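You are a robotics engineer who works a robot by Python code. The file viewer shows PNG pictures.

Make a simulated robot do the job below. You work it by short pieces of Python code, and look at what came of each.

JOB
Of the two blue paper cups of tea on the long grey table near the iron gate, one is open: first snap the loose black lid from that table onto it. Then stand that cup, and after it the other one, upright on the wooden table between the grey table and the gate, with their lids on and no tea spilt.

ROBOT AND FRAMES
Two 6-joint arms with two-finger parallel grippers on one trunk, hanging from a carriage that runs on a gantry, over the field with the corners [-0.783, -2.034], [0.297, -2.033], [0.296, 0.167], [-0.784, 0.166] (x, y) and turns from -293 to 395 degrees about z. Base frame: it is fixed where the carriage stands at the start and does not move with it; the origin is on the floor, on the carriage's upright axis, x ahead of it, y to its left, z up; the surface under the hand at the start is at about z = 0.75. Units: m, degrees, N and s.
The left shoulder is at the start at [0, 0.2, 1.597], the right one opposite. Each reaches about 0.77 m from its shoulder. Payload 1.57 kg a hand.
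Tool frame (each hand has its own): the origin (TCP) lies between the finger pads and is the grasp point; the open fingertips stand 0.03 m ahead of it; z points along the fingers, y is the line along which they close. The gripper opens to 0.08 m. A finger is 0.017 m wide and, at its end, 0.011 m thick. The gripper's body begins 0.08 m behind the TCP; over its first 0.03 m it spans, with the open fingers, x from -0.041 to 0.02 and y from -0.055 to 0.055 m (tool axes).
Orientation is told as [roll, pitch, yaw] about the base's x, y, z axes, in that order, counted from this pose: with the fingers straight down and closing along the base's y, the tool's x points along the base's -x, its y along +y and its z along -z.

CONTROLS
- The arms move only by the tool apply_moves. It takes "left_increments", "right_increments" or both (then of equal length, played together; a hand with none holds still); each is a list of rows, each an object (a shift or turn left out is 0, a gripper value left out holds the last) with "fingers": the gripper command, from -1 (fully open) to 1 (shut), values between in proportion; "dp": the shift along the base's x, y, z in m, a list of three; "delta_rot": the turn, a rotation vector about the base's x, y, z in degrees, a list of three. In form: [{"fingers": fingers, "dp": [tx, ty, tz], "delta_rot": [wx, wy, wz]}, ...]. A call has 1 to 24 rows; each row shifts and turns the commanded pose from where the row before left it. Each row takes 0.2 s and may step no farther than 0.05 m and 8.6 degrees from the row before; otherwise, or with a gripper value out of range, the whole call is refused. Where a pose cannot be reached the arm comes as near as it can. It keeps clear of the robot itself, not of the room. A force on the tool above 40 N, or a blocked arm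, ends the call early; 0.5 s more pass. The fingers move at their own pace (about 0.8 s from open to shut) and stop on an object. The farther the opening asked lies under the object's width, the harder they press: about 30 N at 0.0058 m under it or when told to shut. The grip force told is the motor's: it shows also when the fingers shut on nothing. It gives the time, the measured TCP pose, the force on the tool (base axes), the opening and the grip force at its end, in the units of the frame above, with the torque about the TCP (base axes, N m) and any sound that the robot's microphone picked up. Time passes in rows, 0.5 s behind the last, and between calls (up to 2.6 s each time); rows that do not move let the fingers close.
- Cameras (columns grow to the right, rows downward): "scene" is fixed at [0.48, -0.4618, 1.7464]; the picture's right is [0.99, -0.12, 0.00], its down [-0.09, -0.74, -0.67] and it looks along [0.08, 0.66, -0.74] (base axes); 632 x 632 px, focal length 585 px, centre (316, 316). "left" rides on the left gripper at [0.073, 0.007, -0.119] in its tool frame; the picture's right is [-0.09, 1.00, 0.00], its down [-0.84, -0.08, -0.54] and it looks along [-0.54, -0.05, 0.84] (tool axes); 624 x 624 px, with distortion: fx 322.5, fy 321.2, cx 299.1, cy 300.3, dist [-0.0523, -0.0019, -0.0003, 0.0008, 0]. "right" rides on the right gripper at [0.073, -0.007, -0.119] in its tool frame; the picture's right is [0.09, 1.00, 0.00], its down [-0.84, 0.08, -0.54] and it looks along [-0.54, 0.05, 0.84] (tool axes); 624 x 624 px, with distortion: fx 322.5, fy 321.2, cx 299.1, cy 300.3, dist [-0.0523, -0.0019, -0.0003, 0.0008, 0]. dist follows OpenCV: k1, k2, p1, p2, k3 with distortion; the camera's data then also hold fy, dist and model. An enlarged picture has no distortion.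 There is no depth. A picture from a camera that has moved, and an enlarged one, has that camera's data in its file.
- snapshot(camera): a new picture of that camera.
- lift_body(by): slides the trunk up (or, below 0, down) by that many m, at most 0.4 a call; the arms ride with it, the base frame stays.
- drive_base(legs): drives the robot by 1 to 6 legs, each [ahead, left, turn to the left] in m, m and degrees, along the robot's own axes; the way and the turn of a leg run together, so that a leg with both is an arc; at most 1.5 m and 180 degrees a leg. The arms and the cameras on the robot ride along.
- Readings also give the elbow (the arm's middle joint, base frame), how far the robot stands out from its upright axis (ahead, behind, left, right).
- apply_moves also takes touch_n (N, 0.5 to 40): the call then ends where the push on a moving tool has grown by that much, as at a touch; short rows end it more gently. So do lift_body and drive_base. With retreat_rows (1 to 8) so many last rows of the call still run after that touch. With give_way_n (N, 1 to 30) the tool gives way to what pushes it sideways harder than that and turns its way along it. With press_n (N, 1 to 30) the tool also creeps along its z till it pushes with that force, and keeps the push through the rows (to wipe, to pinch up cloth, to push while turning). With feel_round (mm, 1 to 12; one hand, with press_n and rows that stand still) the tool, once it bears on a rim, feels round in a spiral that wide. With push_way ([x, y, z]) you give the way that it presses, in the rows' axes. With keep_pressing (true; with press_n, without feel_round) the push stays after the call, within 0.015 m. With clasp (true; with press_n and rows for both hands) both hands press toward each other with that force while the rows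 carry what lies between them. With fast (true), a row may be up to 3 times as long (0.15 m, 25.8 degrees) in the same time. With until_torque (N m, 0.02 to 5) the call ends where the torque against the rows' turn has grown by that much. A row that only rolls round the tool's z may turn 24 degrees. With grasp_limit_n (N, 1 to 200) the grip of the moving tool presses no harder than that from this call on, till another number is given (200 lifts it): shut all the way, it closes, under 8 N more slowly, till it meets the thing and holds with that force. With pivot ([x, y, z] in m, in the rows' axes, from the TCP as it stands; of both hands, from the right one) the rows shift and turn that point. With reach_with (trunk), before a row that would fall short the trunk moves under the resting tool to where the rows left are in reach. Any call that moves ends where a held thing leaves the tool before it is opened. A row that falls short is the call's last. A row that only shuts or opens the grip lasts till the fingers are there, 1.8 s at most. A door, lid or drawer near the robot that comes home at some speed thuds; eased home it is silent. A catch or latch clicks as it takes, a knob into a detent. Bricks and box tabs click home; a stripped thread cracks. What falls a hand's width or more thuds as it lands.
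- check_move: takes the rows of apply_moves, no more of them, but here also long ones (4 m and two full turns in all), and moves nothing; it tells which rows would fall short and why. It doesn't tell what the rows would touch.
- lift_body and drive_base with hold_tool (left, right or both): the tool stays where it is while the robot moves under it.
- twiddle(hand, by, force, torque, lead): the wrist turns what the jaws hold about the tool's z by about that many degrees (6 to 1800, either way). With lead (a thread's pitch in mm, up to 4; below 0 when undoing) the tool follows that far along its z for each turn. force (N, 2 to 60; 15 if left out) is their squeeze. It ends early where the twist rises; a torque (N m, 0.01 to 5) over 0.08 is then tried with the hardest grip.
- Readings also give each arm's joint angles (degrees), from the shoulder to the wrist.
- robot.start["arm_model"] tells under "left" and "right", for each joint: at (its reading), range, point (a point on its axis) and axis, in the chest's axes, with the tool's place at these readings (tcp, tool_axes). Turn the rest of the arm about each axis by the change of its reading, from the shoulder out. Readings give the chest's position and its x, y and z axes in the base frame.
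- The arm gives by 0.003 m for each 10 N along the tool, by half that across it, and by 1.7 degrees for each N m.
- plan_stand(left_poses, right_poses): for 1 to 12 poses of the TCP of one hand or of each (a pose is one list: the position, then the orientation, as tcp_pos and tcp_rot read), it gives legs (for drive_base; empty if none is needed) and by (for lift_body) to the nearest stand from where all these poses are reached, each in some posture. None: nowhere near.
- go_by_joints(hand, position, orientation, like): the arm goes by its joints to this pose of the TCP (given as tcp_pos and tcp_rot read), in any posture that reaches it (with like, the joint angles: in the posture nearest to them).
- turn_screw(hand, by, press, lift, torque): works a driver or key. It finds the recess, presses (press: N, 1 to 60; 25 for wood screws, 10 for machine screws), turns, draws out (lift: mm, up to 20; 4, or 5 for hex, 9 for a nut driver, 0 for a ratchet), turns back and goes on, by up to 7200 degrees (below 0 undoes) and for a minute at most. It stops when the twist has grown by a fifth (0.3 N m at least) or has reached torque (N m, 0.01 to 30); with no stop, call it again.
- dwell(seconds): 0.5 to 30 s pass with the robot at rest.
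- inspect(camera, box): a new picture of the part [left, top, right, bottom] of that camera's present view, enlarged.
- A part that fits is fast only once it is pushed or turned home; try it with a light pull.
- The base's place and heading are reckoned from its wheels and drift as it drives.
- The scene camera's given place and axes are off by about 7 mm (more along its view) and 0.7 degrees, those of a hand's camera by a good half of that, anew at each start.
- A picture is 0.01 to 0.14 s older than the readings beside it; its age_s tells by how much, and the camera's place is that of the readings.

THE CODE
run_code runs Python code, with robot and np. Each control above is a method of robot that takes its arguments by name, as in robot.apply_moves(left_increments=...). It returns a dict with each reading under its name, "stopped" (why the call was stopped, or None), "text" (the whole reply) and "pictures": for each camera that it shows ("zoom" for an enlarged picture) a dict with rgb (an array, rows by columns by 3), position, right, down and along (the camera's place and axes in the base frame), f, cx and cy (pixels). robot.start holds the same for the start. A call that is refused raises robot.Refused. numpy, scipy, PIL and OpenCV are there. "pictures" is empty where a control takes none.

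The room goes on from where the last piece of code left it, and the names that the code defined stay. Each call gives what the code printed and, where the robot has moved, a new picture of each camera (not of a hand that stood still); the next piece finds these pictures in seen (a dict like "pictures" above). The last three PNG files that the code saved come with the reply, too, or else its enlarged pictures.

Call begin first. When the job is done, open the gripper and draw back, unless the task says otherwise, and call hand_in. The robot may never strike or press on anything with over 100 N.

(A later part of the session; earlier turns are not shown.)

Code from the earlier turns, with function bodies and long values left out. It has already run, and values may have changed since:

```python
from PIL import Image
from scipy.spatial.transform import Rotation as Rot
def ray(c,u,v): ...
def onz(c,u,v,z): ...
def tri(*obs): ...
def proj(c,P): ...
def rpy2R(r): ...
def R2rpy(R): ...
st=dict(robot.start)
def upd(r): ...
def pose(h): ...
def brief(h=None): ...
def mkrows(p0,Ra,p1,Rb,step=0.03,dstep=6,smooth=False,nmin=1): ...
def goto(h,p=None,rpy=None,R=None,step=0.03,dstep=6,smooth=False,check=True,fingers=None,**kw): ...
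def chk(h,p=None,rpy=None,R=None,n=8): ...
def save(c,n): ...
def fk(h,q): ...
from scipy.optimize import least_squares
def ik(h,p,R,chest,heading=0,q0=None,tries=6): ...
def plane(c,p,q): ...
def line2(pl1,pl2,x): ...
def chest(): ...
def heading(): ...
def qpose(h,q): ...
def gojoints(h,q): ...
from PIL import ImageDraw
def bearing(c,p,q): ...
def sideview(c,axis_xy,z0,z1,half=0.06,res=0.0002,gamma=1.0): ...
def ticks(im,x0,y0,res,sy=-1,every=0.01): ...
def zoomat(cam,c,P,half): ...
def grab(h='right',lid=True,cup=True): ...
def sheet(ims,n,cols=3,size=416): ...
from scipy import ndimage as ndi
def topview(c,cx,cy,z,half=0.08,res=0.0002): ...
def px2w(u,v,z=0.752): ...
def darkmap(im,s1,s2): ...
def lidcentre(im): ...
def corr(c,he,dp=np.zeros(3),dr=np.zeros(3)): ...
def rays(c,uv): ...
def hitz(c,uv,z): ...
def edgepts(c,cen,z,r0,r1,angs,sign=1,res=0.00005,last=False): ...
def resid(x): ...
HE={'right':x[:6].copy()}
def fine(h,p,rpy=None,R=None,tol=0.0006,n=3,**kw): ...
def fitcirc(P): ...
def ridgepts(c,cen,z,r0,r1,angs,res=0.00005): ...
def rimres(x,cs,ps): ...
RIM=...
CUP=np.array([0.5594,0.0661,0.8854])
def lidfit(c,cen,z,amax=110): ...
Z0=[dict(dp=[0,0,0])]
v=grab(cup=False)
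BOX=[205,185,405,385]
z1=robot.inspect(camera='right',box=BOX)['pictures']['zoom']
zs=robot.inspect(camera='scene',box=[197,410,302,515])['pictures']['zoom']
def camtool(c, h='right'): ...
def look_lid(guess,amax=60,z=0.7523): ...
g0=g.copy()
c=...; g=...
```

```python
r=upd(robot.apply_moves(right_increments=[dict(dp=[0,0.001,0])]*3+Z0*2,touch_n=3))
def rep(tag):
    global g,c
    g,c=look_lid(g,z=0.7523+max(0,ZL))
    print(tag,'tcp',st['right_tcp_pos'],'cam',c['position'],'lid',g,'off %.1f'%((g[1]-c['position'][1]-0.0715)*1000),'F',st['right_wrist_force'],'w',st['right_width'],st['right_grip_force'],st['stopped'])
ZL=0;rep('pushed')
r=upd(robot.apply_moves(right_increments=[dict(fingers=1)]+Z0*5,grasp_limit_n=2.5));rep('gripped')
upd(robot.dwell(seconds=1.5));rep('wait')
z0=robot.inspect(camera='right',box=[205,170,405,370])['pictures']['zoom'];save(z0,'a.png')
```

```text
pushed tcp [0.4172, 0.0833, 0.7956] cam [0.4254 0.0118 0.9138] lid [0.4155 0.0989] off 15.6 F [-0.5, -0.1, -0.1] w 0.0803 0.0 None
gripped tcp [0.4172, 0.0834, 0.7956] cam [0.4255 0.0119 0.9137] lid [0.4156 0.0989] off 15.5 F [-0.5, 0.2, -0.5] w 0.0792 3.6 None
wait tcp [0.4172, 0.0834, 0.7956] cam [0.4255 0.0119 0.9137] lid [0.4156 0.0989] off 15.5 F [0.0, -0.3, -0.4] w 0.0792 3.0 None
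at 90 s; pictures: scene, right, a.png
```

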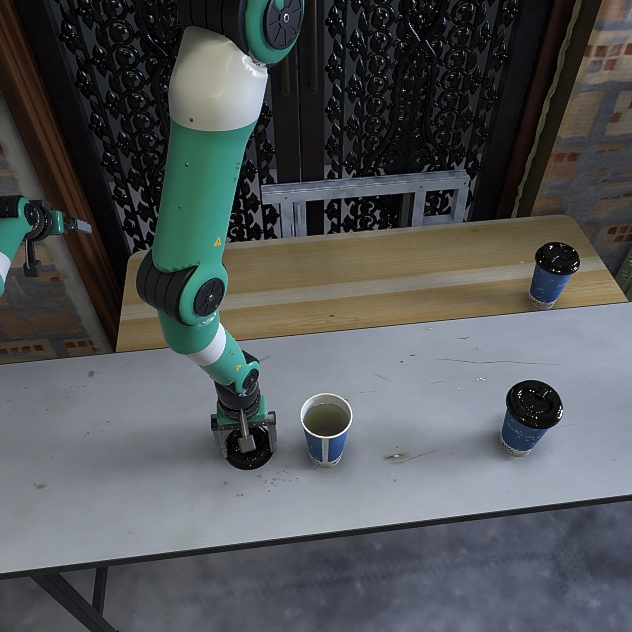

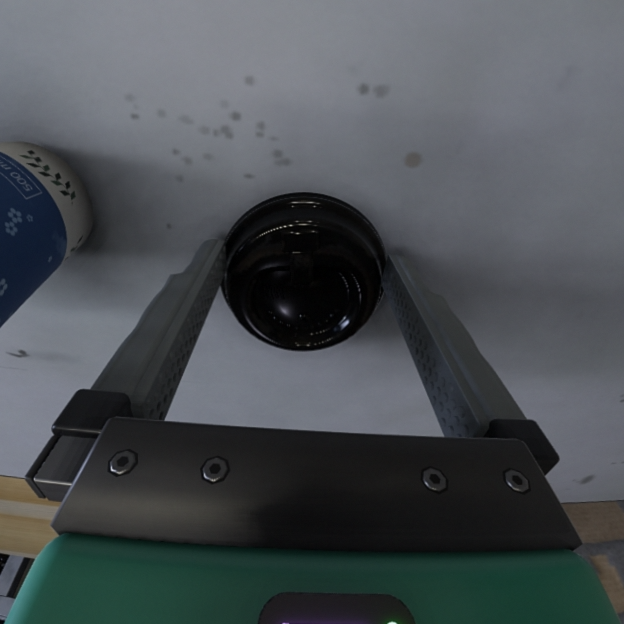

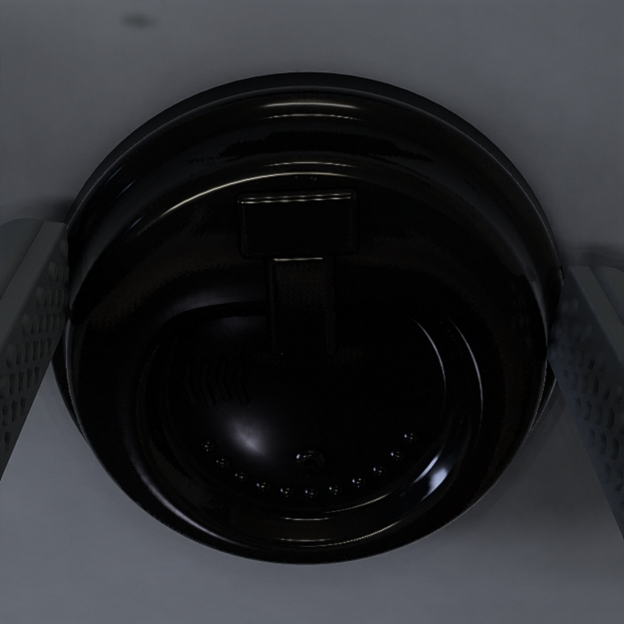

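```python
BOX=[205,170,405,370]
cam_grip=c
def outline(zc):
    g_=ndi.gaussian_filter(zc['rgb'].astype(float).mean(2),1.0);out=[]
    for u in (200,310,420):
        d=np.gradient(g_[:,u]);a=d[30:170].argmin()+30;b=d[480:610].argmax()+480;out+=[int(a),int(b)]
    return out
print(outline(z0))
r=upd(robot.apply_moves(right_increments=[dict(dp=[0,0,0.002])]*4+Z0*2));brief('right')
z1=robot.inspect(camera='right',box=BOX)['pictures']['zoom'];print(outline(z1))
for k in range(2):
    upd(robot.dwell(seconds=4));z1=robot.inspect(camera='right',box=BOX)['pictures']['zoom'];print(outline(z1),st['right_width'],st['right_grip_force'])
save(z1,'a.png')
```

```text
[92, 525, 104, 564, 95, 538]
right pos [0.4161, 0.0836, 0.802] rot [0.2, 0.2, 90.3] F [-0.7, -0.8, 0.1] T [-0.01, 0.01, 0.0] w 0.0792 gf 3.9 q [42.6, -37.7, 0.0, 61.1, 0.3, -23.7, -43.7]
stopped: None t 91.5 chest [0.2833, 0.1556, 1.5171] base [0.2804, 0.1554, 89.3]
[92, 525, 104, 564, 111, 538]
[92, 525, 104, 564, 111, 538] 0.0792 3.1
[92, 525, 104, 564, 111, 538] 0.0792 4.0
at 100 s; pictures: scene, right, a.png
```

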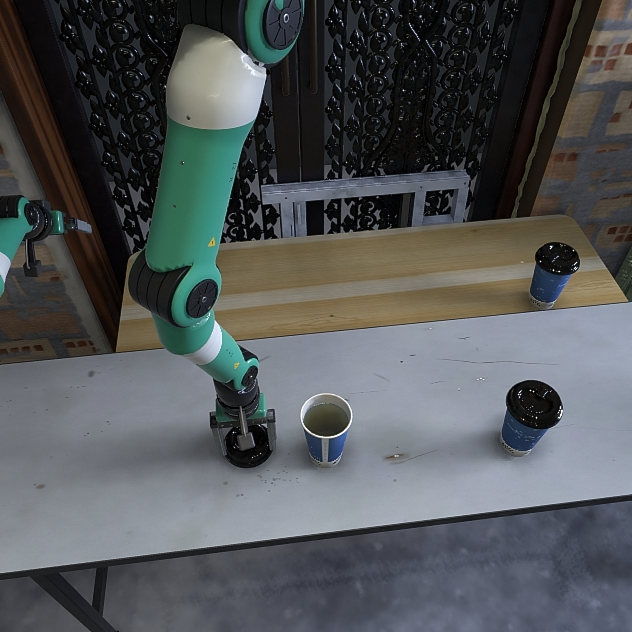

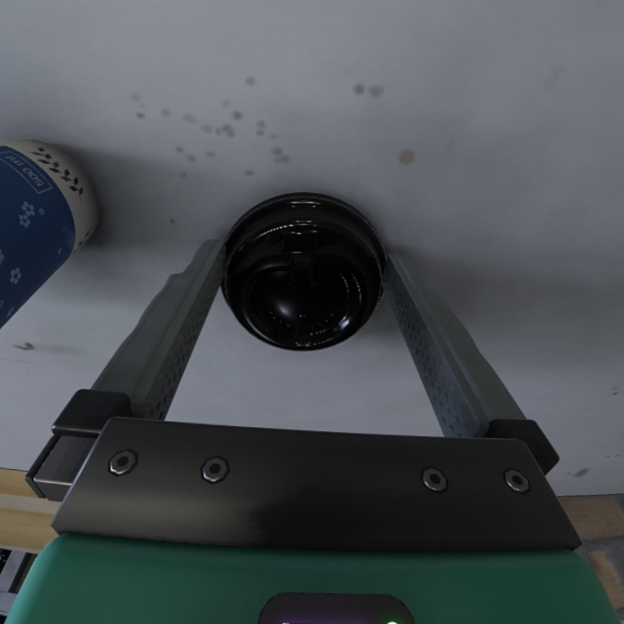

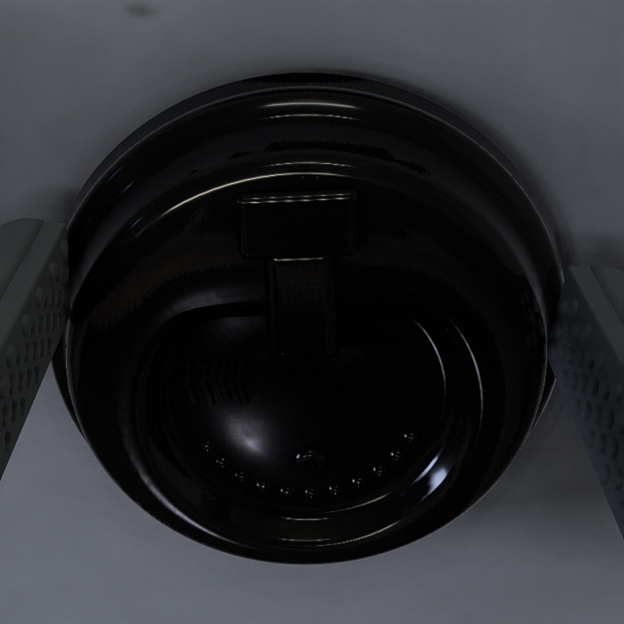

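```python
def rel(h,dp,n=None,step=0.012,rot=(0,0,0),hold=2,**kw):
    dp=np.array(dp,float);rot=np.array(rot,float)
    if n is None: n=max(2,int(np.ceil(max(np.linalg.norm(dp)/step,np.linalg.norm(rot)/3)*1.57)))
    s=(1-np.cos(np.pi*np.linspace(0,1,n+1)))/2
    rows=[dict(dp=(dp*d).tolist(),delta_rot=(rot*d).tolist()) for d in np.diff(s)]+Z0*hold
    for i in range(0,len(rows),24):
        r=upd(robot.apply_moves(**{h+'_increments':rows[i:i+24]},**kw))
        if r['stopped']: print('STOP',r['stopped']);break
    return r
rel('right',[0,-0.033,0.115]);brief('right')
upd(robot.lift_body(by=0.036));brief('right')
z1=robot.inspect(camera='right',box=BOX)['pictures']['zoom'];print(outline(z1),z1['position'])
assert st['right_width']>0.0785 and st['right_tcp_pos'][2]>0.948
print(chk('right',[0.5594,0.0506,0.953],[0,0,90]))
rel('right',[0.5594-0.4156,0,0],step=0.013);brief('right')
z1=robot.inspect(camera='right',box=BOX)['pictures']['zoom'];print(outline(z1),z1['position']);save(z1,'a.png')
```

```text
right pos [0.415, 0.051, 0.9184] rot [0.2, 0.2, 90.3] F [0.0, 0.3, -0.2] T [0.0, -0.02, -0.01] w 0.0792 gf 3.5 q [31.9, -61.5, 0.0, 102.2, 0.3, -40.9, -32.8]
stopped: None t 103.2 chest [0.2833, 0.1556, 1.5171] base [0.2804, 0.1554, 89.3]
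right pos [0.4173, 0.0503, 0.9541] rot [0.2, 0.2, 90.3] F [0.2, 0.2, 0.3] T [-0.01, -0.02, 0.0] w 0.0792 gf 3.3 q [31.9, -61.9, 0.0, 102.9, 0.3, -41.2, -32.9]
stopped: None t 104.5 chest [0.283, 0.1556, 1.5511] base [0.2804, 0.1554, 89.3]
[92, 543, 103, 564, 95, 538] [ 0.4244 -0.0231  1.0738]
every row is in reach
right pos [0.5604, 0.0511, 0.9542] rot [0.2, 0.2, 90.3] F [0.2, -1.0, 1.2] T [-0.03, -0.02, -0.03] w 0.0792 gf 3.8 q [-37.8, -62.7, 0.0, 102.3, 0.4, -39.4, 36.7]
stopped: None t 108.6 chest [0.283, 0.1556, 1.5511] base [0.2804, 0.1554, 89.3]
[92, 543, 72, 564, 95, 538] [ 0.5675 -0.0244  1.074 ]
at 109 s; pictures: scene, right, left, a.png
```

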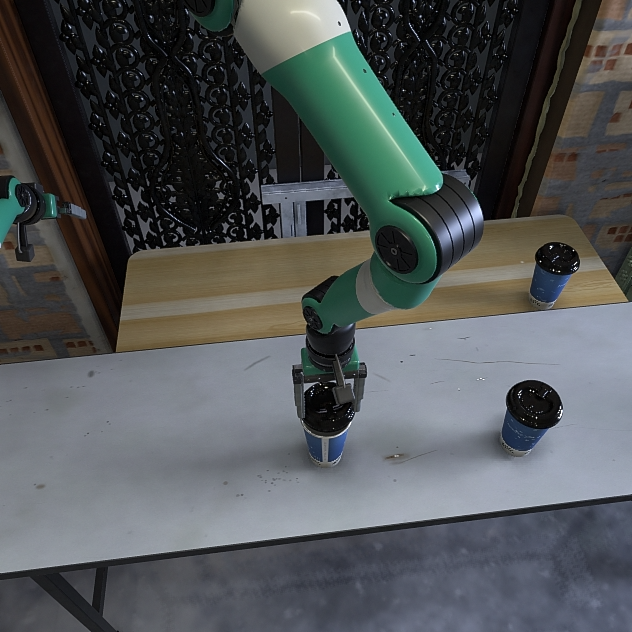

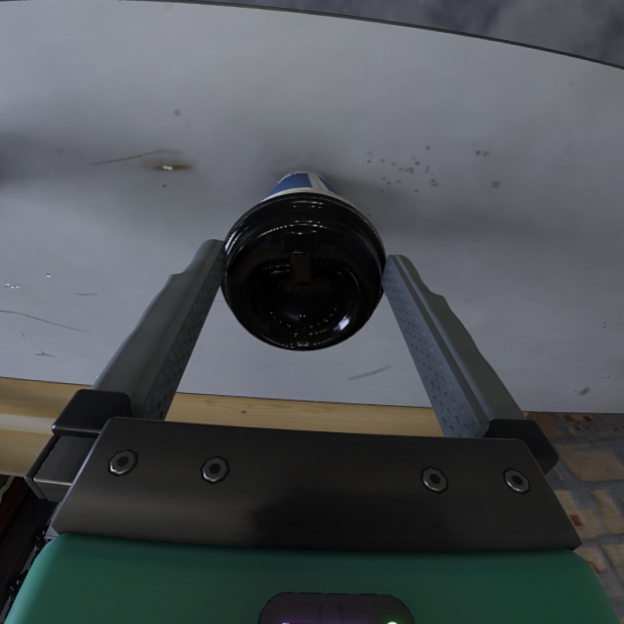

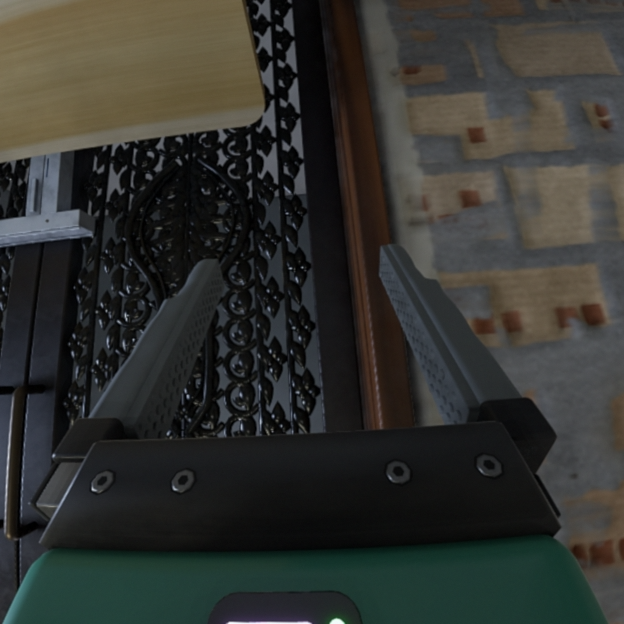

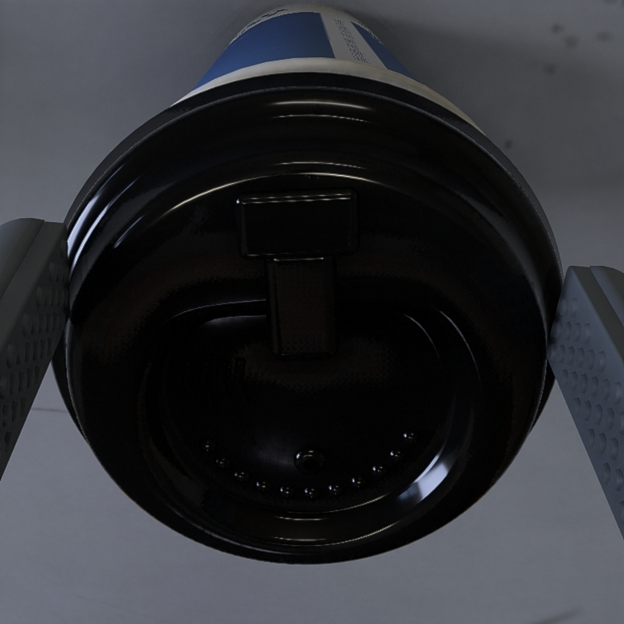

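```python
ch,_=chest();hd=heading()
for p,rp in (([0.39,0.105,0.895],[0,-48,-10]),([0.39,0.105,0.91],[0,-52,-10]),([0.39,0.105,1.04],[0,-48,-10])):
    print(p,*ik('left',p,rpy2R(rp),ch,hd,q0=[-90,-10,0,60,0,0,0],tries=2))
qa,_=ik('left',[0.39,0.105,1.04],rpy2R([0,-48,-10]),ch,hd,q0=[-90,-10,0,60,0,0,0],tries=2)
def jrows(h,q0,q1,n):
    s=(1-np.cos(np.pi*np.linspace(0,1,n+1)))/2
    P=[qpose(h,np.array(q0)+(np.array(q1)-np.array(q0))*t) for t in s]
    return [dict(dp=(b[0]-a[0]).tolist(),delta_rot=Rot.from_matrix(b[1]@a[1].T).as_rotvec(degrees=True).tolist()) for a,b in zip(P,P[1:])],P
rows,P=jrows('left',st['left_joint angles'],qa,24)
print(np.array([p for p,_ in P])[::4]);print(robot.check_move(left_increments=rows)['text'])
```

```text
[0.39, 0.105, 0.895] [-98.8253  -2.8986   0.      42.9818  -3.2299   7.933    2.7951] 6.934772234826837e-28
[0.39, 0.105, 0.91] [-98.7796  -5.8188   0.      47.46    -2.8251  10.3746   2.3794] 7.670535000247489e-22
[0.39, 0.105, 1.04] [-98.8281 -22.2527   0.     103.8148   0.8126 -33.5615  -1.0794] 1.2062490320532364e-26
[[0.0875 0.4761 1.0438]
 [0.1242 0.473  1.0435]
 [0.2198 0.4435 1.0427]
 [0.3256 0.359  1.0417]
 [0.3858 0.2386 1.0408]
 [0.3946 0.1407 1.0402]
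 [0.39   0.105  1.04  ]]
every row is in reach
at 109 s; pictures: scene
```

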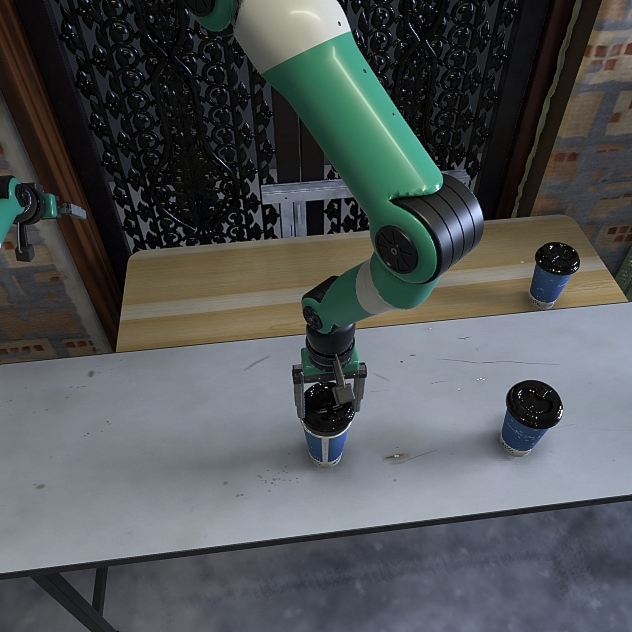

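```python
r=upd(robot.apply_moves(left_increments=rows));brief('left')
goto('left',[0.40,0.103,0.875],[0,-50,-10],smooth=True,step=0.02);brief()
def sideL(z0=0.86,z1=0.95,res=0.0001,gamma=0.7,n='a.png',cen=None):
    cen=CUP[:2] if cen is None else cen
    cl=robot.snapshot(camera='left')['pictures']['left']
    zl=zoomat('left',cl,np.r_[cen,(z0+z1)/2],0.065)
    im=sideview(zl,cen,z0,z1,half=0.06,res=res,gamma=gamma)
    ticks(im,-0.06,z1,res,every=0.005).save(n);return zl
zl=sideL();print(zl['position'])
```

```text
left pos [0.3914, 0.1058, 1.0389] rot [-0.1, -47.7, -10.1] F [-0.6, -0.3, -0.3] T [0.0, 0.02, -0.01] w 0.08 gf 0.1 q [-98.8, -22.2, 0.0, 104.1, 0.8, -34.2, -1.1]
stopped: None t 113.9 chest [0.283, 0.1556, 1.5511] base [0.2804, 0.1554, 89.3]
left pos [0.3978, 0.1028, 0.8892] rot [0.0, -50.1, -10.0] F [0.0, 0.8, 0.5] T [-0.01, -0.01, 0.02] w 0.08 gf 0.1 q [-99.3, 6.0, 0.0, 22.1, 0.0, 22.0, -0.1]
right pos [0.5603, 0.051, 0.9541] rot [0.2, 0.2, 90.3] F [-0.3, 0.6, -0.1] T [-0.01, 0.01, 0.03] w 0.0791 gf 4.1 q [-37.8, -62.3, 0.0, 101.4, 0.4, -39.1, 36.7]
stopped: None t 116.7 chest [0.2844, 0.1559, 1.5539] base [0.2804, 0.1554, 89.3]
[0.263  0.1331 0.908 ]
at 117 s; pictures: scene, left, a.png
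```

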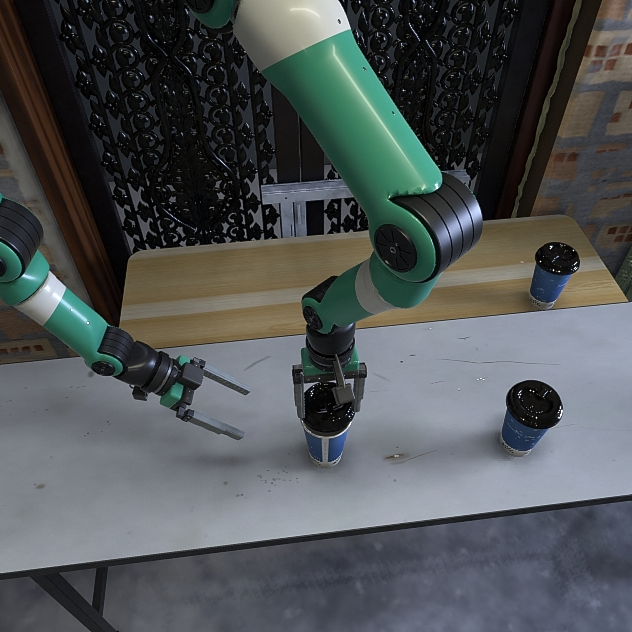

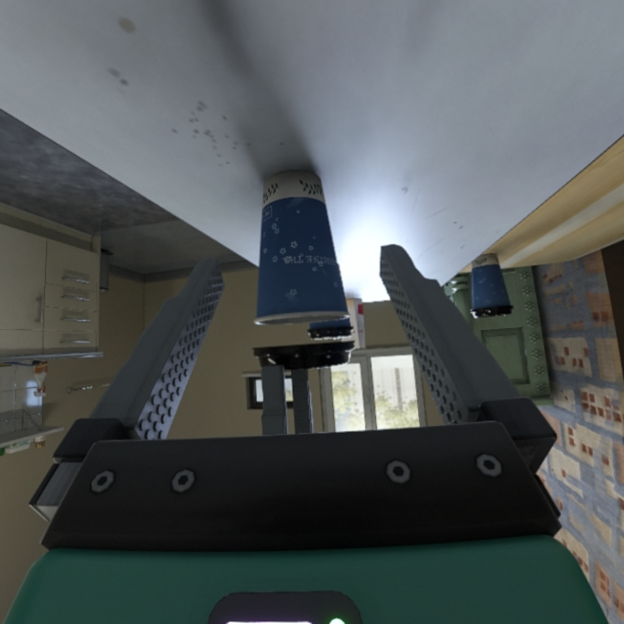

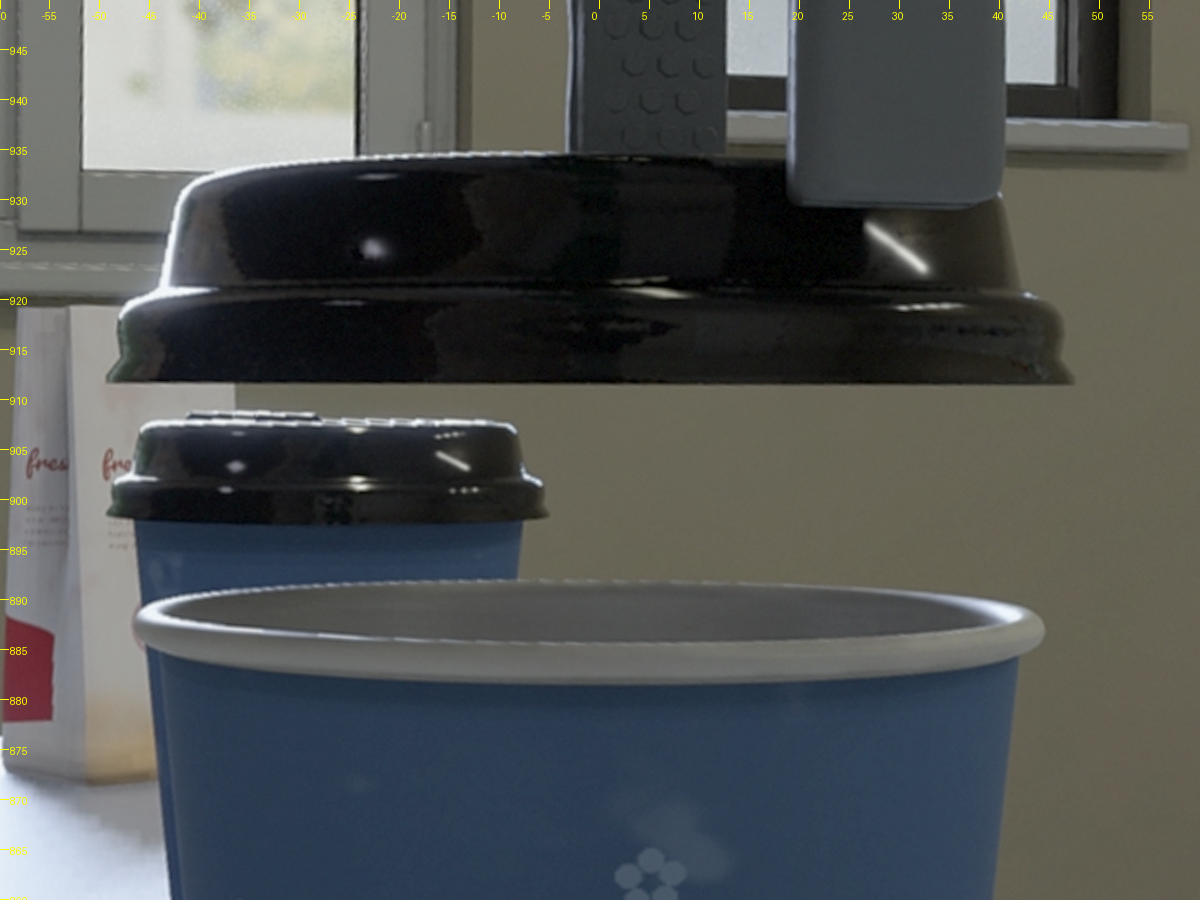

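```python
def align_right():
    zc=robot.inspect(camera='right',box=[225,160,385,320])['pictures']['zoom'];c=corr(zc,HE['right'])
    zl_=c['position'][2]-0.1614
    g=np.array([c['position'][0]-0.0099,c['position'][1]+0.087])
    for w in (0.003,0.0015):
        a0=np.arctan2(*(c['position'][:2]-g)[[1,0]])
        p=edgepts(c,g,zl_,0.0475-w,0.0475+w,a0+np.radians(np.arange(-60,61,4)));P=hitz(c,p,zl_)
        g=least_squares(lambda x:(np.linalg.norm(P[:,:2]-x,axis=1)-0.0475)/0.0002,g,loss='cauchy',x_scale=0.001).x
    a0=np.arctan2(*(c['position'][:2]-CUP[:2])[[1,0]])
    q=ridgepts(c,CUP[:2],RIM[2],0.042,0.0485,a0+np.radians(np.arange(-40,41,3)))
    s=least_squares(lambda y:rimres(np.r_[y,RIM[2:]],[c],[q]),CUP[:2],loss='cauchy',x_scale=0.001)
    I=Image.fromarray(c['rgb']);D=ImageDraw.Draw(I)
    for u,v in np.r_[p,q]: D.ellipse([u-1.5,v-1.5,u+1.5,v+1.5],fill='red')
    I.save('b.png');print('lid',g,zl_,'rim',s.x,'lid-rim mm',(g-s.x)*1000);return g,s.x
align_right()
```

```text
lid [0.5591 0.0656] 0.9110032692651042 rim [0.5574 0.0664] lid-rim mm [ 1.6505 -0.8231]
at 117 s; pictures: b.png
```

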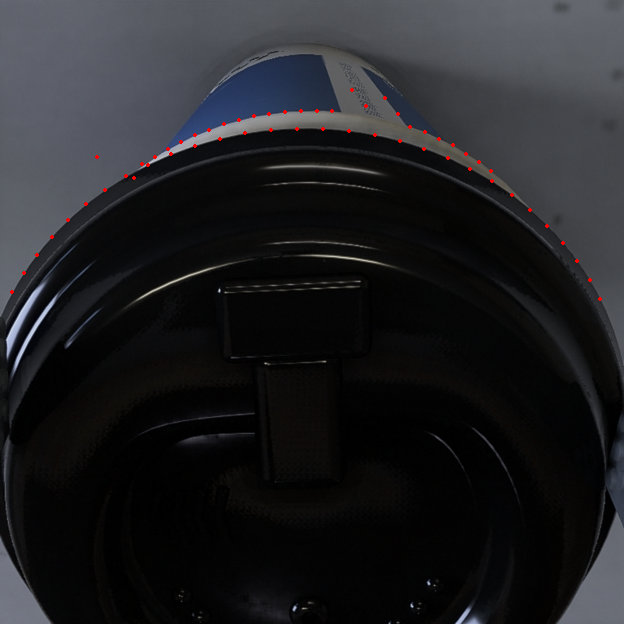

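```python
rel('right',[-0.001,0.0003,-0.0155],step=0.004);brief('right')
zl=sideL(0.87,0.93)
zs=robot.inspect(camera='scene',box=[275,365,380,470])['pictures']['zoom']
im=topview(zs,0.565,0.05,0.892,0.06,0.00015)
ticks((255*(im/255.)**0.7).astype(np.uint8),0.505,0.11,0.00015).save('b.png');save(zs,'c.png')
```

```text
right pos [0.5594, 0.0499, 0.9382] rot [0.2, 0.2, 90.3] F [-0.5, -0.7, -0.2] T [0.0, 0.01, 0.01] w 0.0791 gf 3.3 q [-37.5, -59.5, 0.0, 96.8, 0.4, -37.1, 36.4]
stopped: None t 118.5 chest [0.2844, 0.1559, 1.5539] base [0.2804, 0.1554, 89.3]
at 119 s; pictures: scene, right, a.png, b.png, c.png
```

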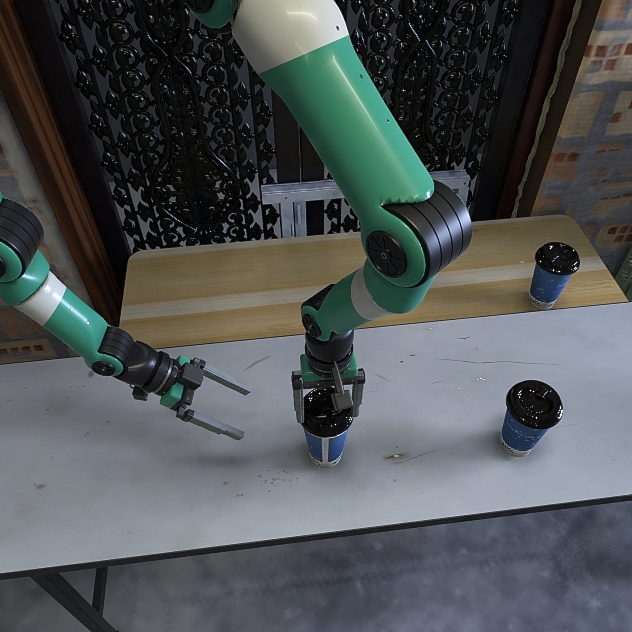

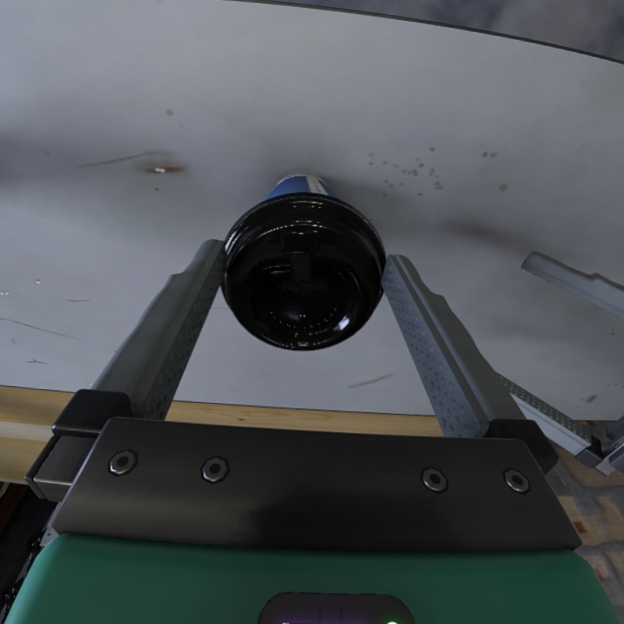

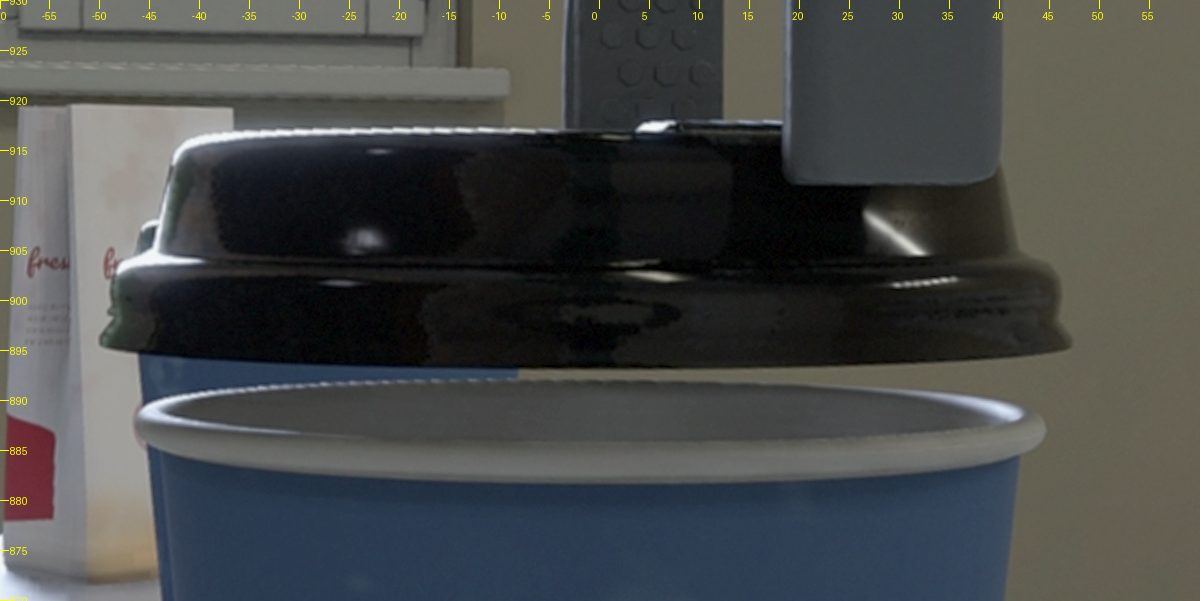

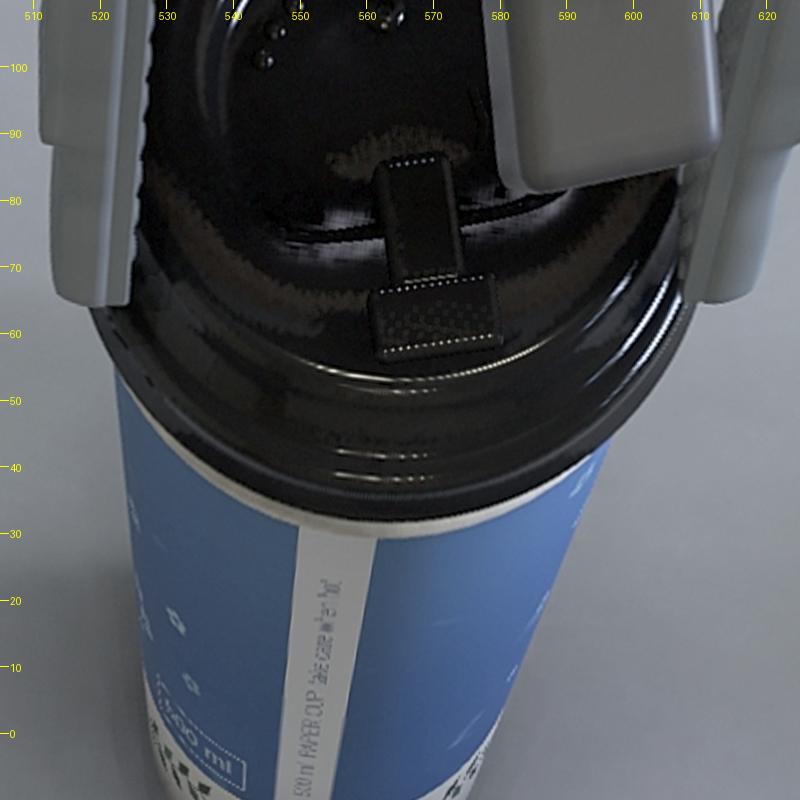

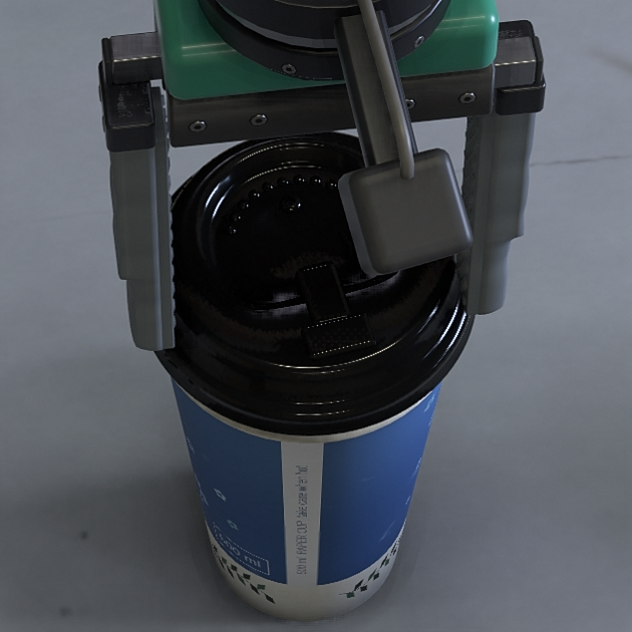

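```python
r=upd(robot.apply_moves(right_increments=[dict(dp=[0.00003,-0.00005,-0.001])]*6+Z0*2,touch_n=2.5));brief('right')
for k in range(6):
    r=upd(robot.apply_moves(right_increments=[dict(dp=[0,0,-0.001])]+Z0*4,touch_n=3))
    print(k,st['right_tcp_pos'],st['right_wrist_force'],st['right_ft_torque'],st['right_width'],st['right_grip_force'],r['stopped'],[l for l in r['text'].split('\n') if 'sound' in l or 'mean' in l])
    if r['stopped'] or st['right_wrist_force'][2]>1.2: break
zl=sideL(0.865,0.925)
z1=robot.inspect(camera='right',box=BOX)['pictures']['zoom'];print(outline(z1));save(z1,'b.png')
```

```text
right pos [0.5596, 0.0501, 0.9326] rot [0.2, 0.2, 90.3] F [-0.2, 0.5, -2.1] T [0.04, 0.03, 0.0] w 0.0791 gf 3.6 q [-37.1, -58.6, 0.0, 94.8, 0.4, -36.1, 36.0]
stopped: None t 120.3 chest [0.2844, 0.1559, 1.5539] base [0.2804, 0.1554, 89.3]
0 [0.5596, 0.0501, 0.9325] [0.3, -0.4, 0.3] [0.0, 0.01, 0.02] 0.0791 3.2 None ['left_mean force: [-0.19, 0.2, 0.38]', 'right_mean force: [-0.36, 0.22, -0.04]']
1 [0.5594, 0.0495, 0.9307] [0.4, -0.6, 0.6] [-0.01, 0.0, -0.01] 0.0791 2.6 None ['left_mean force: [0.17, -0.17, -0.12]', 'right_mean force: [0.21, -0.02, -0.25]']
2 [0.5602, 0.0486, 0.929] [0.5, -0.1, 0.2] [-0.02, -0.03, 0.02] 0.0791 3.2 None ['left_mean force: [0.15, 0.14, -0.02]', 'right_mean force: [0.38, -0.06, -0.06]']
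3 [0.5589, 0.0499, 0.9285] [-0.9, 0.0, 0.3] [-0.03, 0.01, 0.0] 0.0791 3.8 None ['left_mean force: [0.09, 0.11, 0.1]', 'right_mean force: [-0.18, -0.02, -0.37]']
4 [0.5601, 0.0492, 0.9276] [-0.1, 0.8, -0.4] [-0.02, -0.01, -0.02] 0.0791 3.2 None ['left_mean force: [-0.02, -0.18, -0.08]', 'right_mean force: [-0.14, -0.04, 0.08]']
5 [0.5588, 0.0497, 0.9258] [-0.1, -0.5, -0.3] [-0.02, 0.0, 0.0] 0.0791 3.1 None ['left_mean force: [0.08, 0.18, -0.14]', 'right_mean force: [0.03, -0.18, 0.05]']
[92, 543, 104, 564, 95, 538]
at 128 s; pictures: scene, right, a.png, b.png
```

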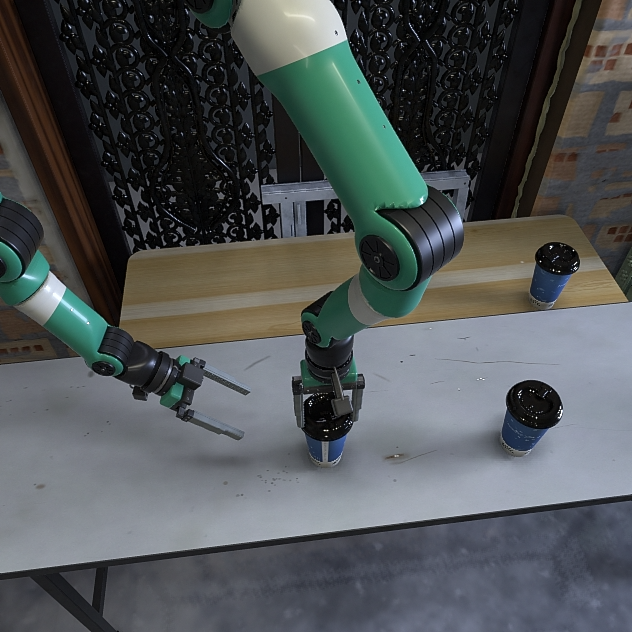

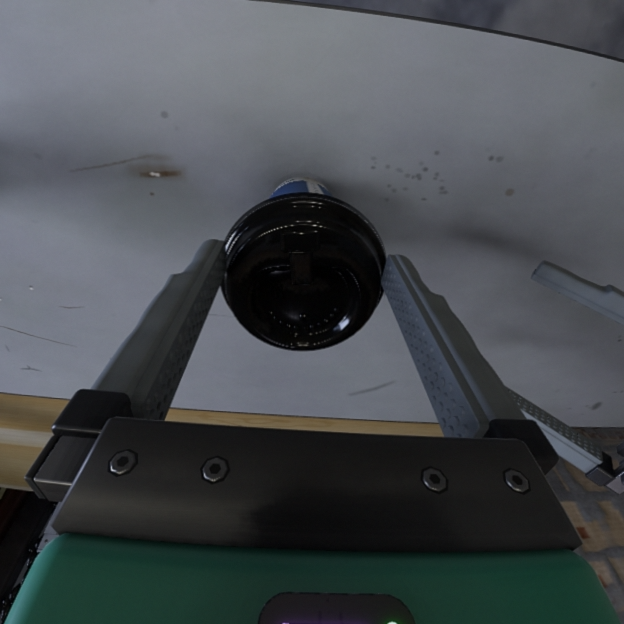

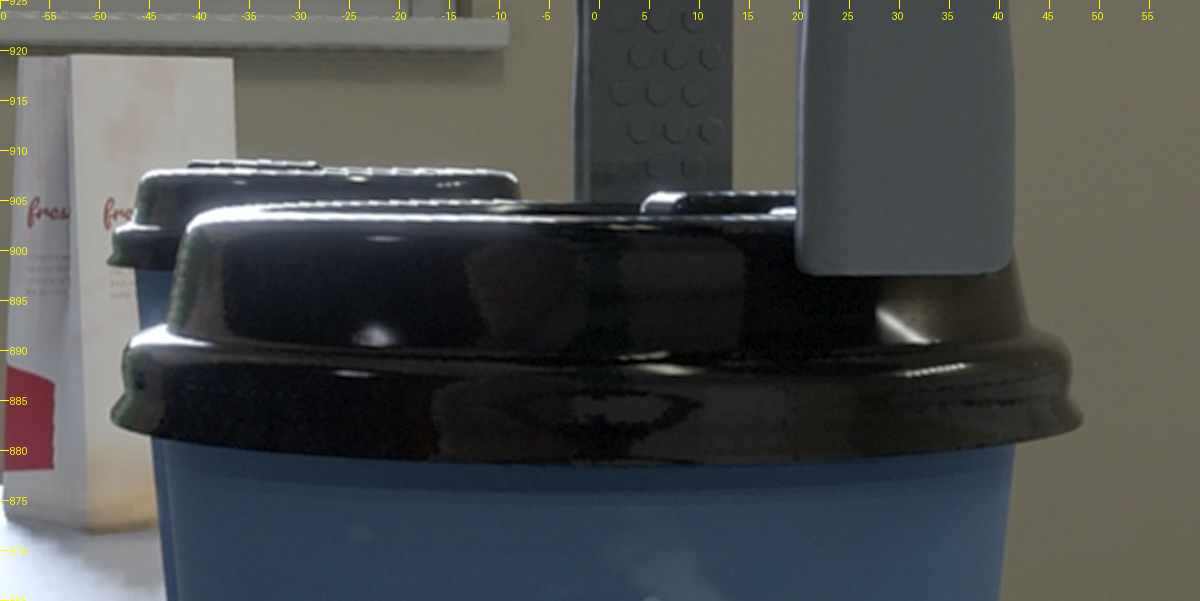

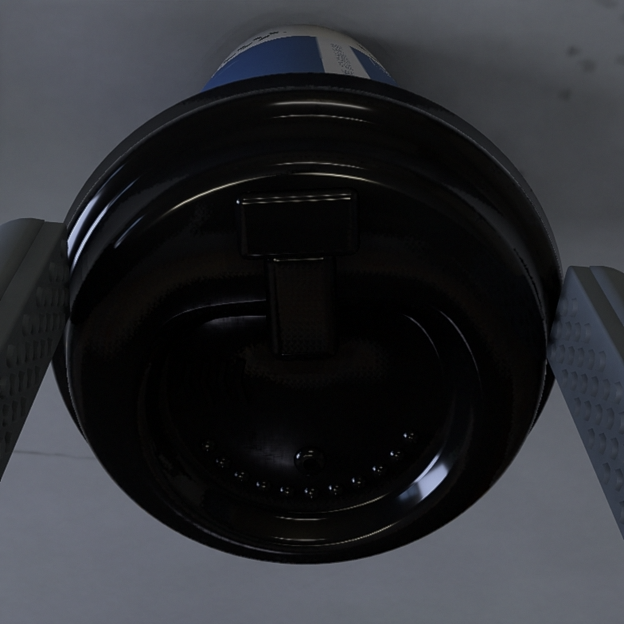

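```python
def meanF(r,h='right'):
    return np.array(r.get(h+'_mean force',r[h+'_wrist_force']))
def extra(r): return [l for l in r['text'].split('\n') if not any(l.startswith(k) for k in ('time_s','left_','right_','trunk','robot x','stands','chest','right joints','left joints'))]
for k in range(5):
    r=upd(robot.apply_moves(right_increments=[dict(dp=[0,0.0003 if k<2 else 0,-0.0007])]+Z0*4,touch_n=4))
    F=meanF(r);print(k,st['right_tcp_pos'],F,st['right_ft_torque'],st['right_width'],r['stopped'],extra(r))
    if r['stopped'] or F[2]>0.7: break
zl=sideL(0.865,0.925)
z1=robot.inspect(camera='right',box=BOX)['pictures']['zoom'];print(outline(z1))
```

```text
0 [0.5588, 0.0497, 0.9258] [0.04 0.11 0.14] [0.01, -0.02, 0.0] 0.0791 None []
1 [0.559, 0.0501, 0.9256] [ 0.5 -0.3  1. ] [-0.04, 0.0, 0.02] 0.0791 stopped in row 2 (right hand): the force on the tool changed by as much as was asked; the commanded pose now lies on the row's line, as far along as the tool got ["stopped in row 2 (right hand): the force on the tool changed by as much as was asked; the commanded pose now lies on the row's line, as far along as the tool got"]
[93, 543, 104, 564, 96, 538]
at 130 s; pictures: scene, a.png
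```

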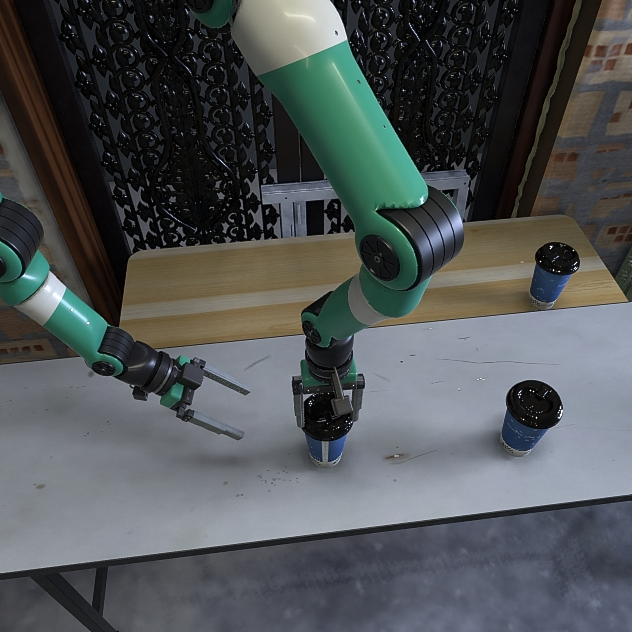

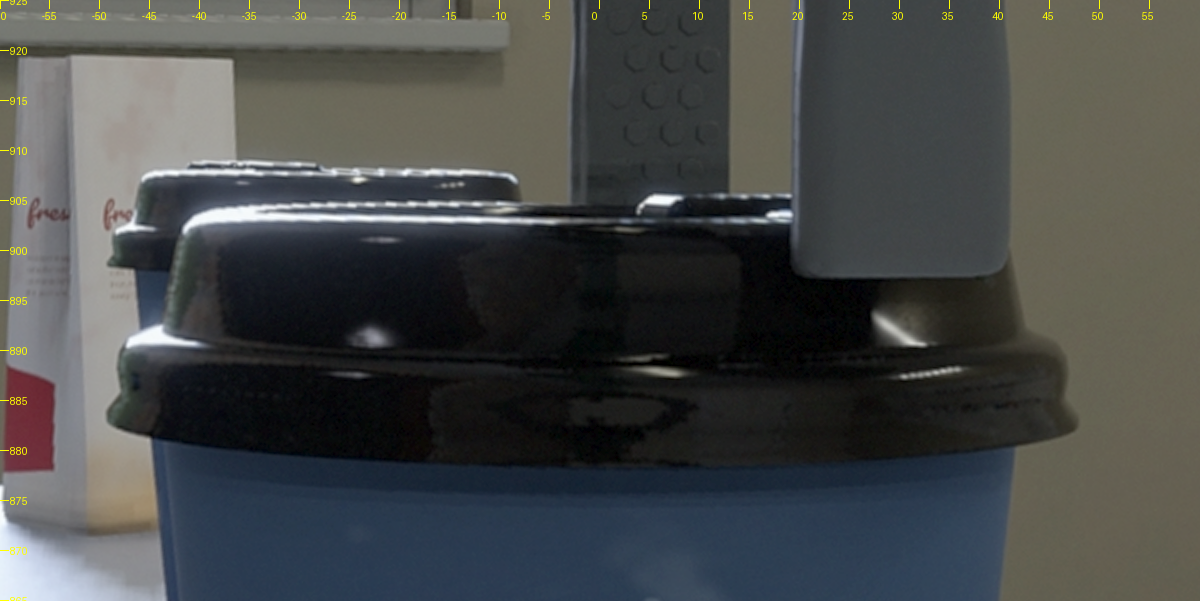

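```python
r=upd(robot.apply_moves(right_increments=[dict(fingers=-1)]+Z0*3));brief('right');print(extra(r))
rel('right',[0,-0.008,0.002],step=0.003)
rel('right',[0,0,0.016],step=0.005);brief('right')
r=upd(robot.apply_moves(right_increments=[dict(fingers=-0.45)]+Z0*3,grasp_limit_n=200))
rel('right',[0,0.008+0.0158,0],step=0.008);brief('right')
zl=sideL(0.865,0.925)
z1=robot.inspect(camera='right',box=BOX)['pictures']['zoom'];save(z1,'b.png')
```

```text
right pos [0.5589, 0.0501, 0.9256] rot [0.2, 0.2, 90.3] F [-0.1, 0.1, -0.4] T [0.0, 0.0, -0.01] w 0.0799 gf 0.2 q [-37.2, -57.5, 0.0, 92.8, 0.4, -35.2, 36.1]
stopped: None t 130.6 chest [0.2844, 0.1559, 1.5539] base [0.2804, 0.1554, 89.3]
[]
right pos [0.5593, 0.0423, 0.944] rot [0.2, 0.2, 90.3] F [0.1, -0.4, -0.5] T [0.0, -0.01, 0.0] w 0.0799 gf 0.1 q [-35.1, -61.1, 0.0, 97.6, 0.4, -36.5, 34.0]
stopped: None t 133.8 chest [0.2844, 0.1559, 1.5539] base [0.2804, 0.1554, 89.3]
right pos [0.5601, 0.0658, 0.9441] rot [0.2, 0.2, 90.3] F [-0.6, 0.0, 0.1] T [0.01, -0.01, -0.03] w 0.0583 gf 0.0 q [-42.0, -59.3, 0.0, 99.5, 0.4, -40.1, 40.9]
stopped: None t 136.7 chest [0.2844, 0.1559, 1.5539] base [0.2804, 0.1554, 89.3]
at 137 s; pictures: scene, right, a.png, b.png
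```

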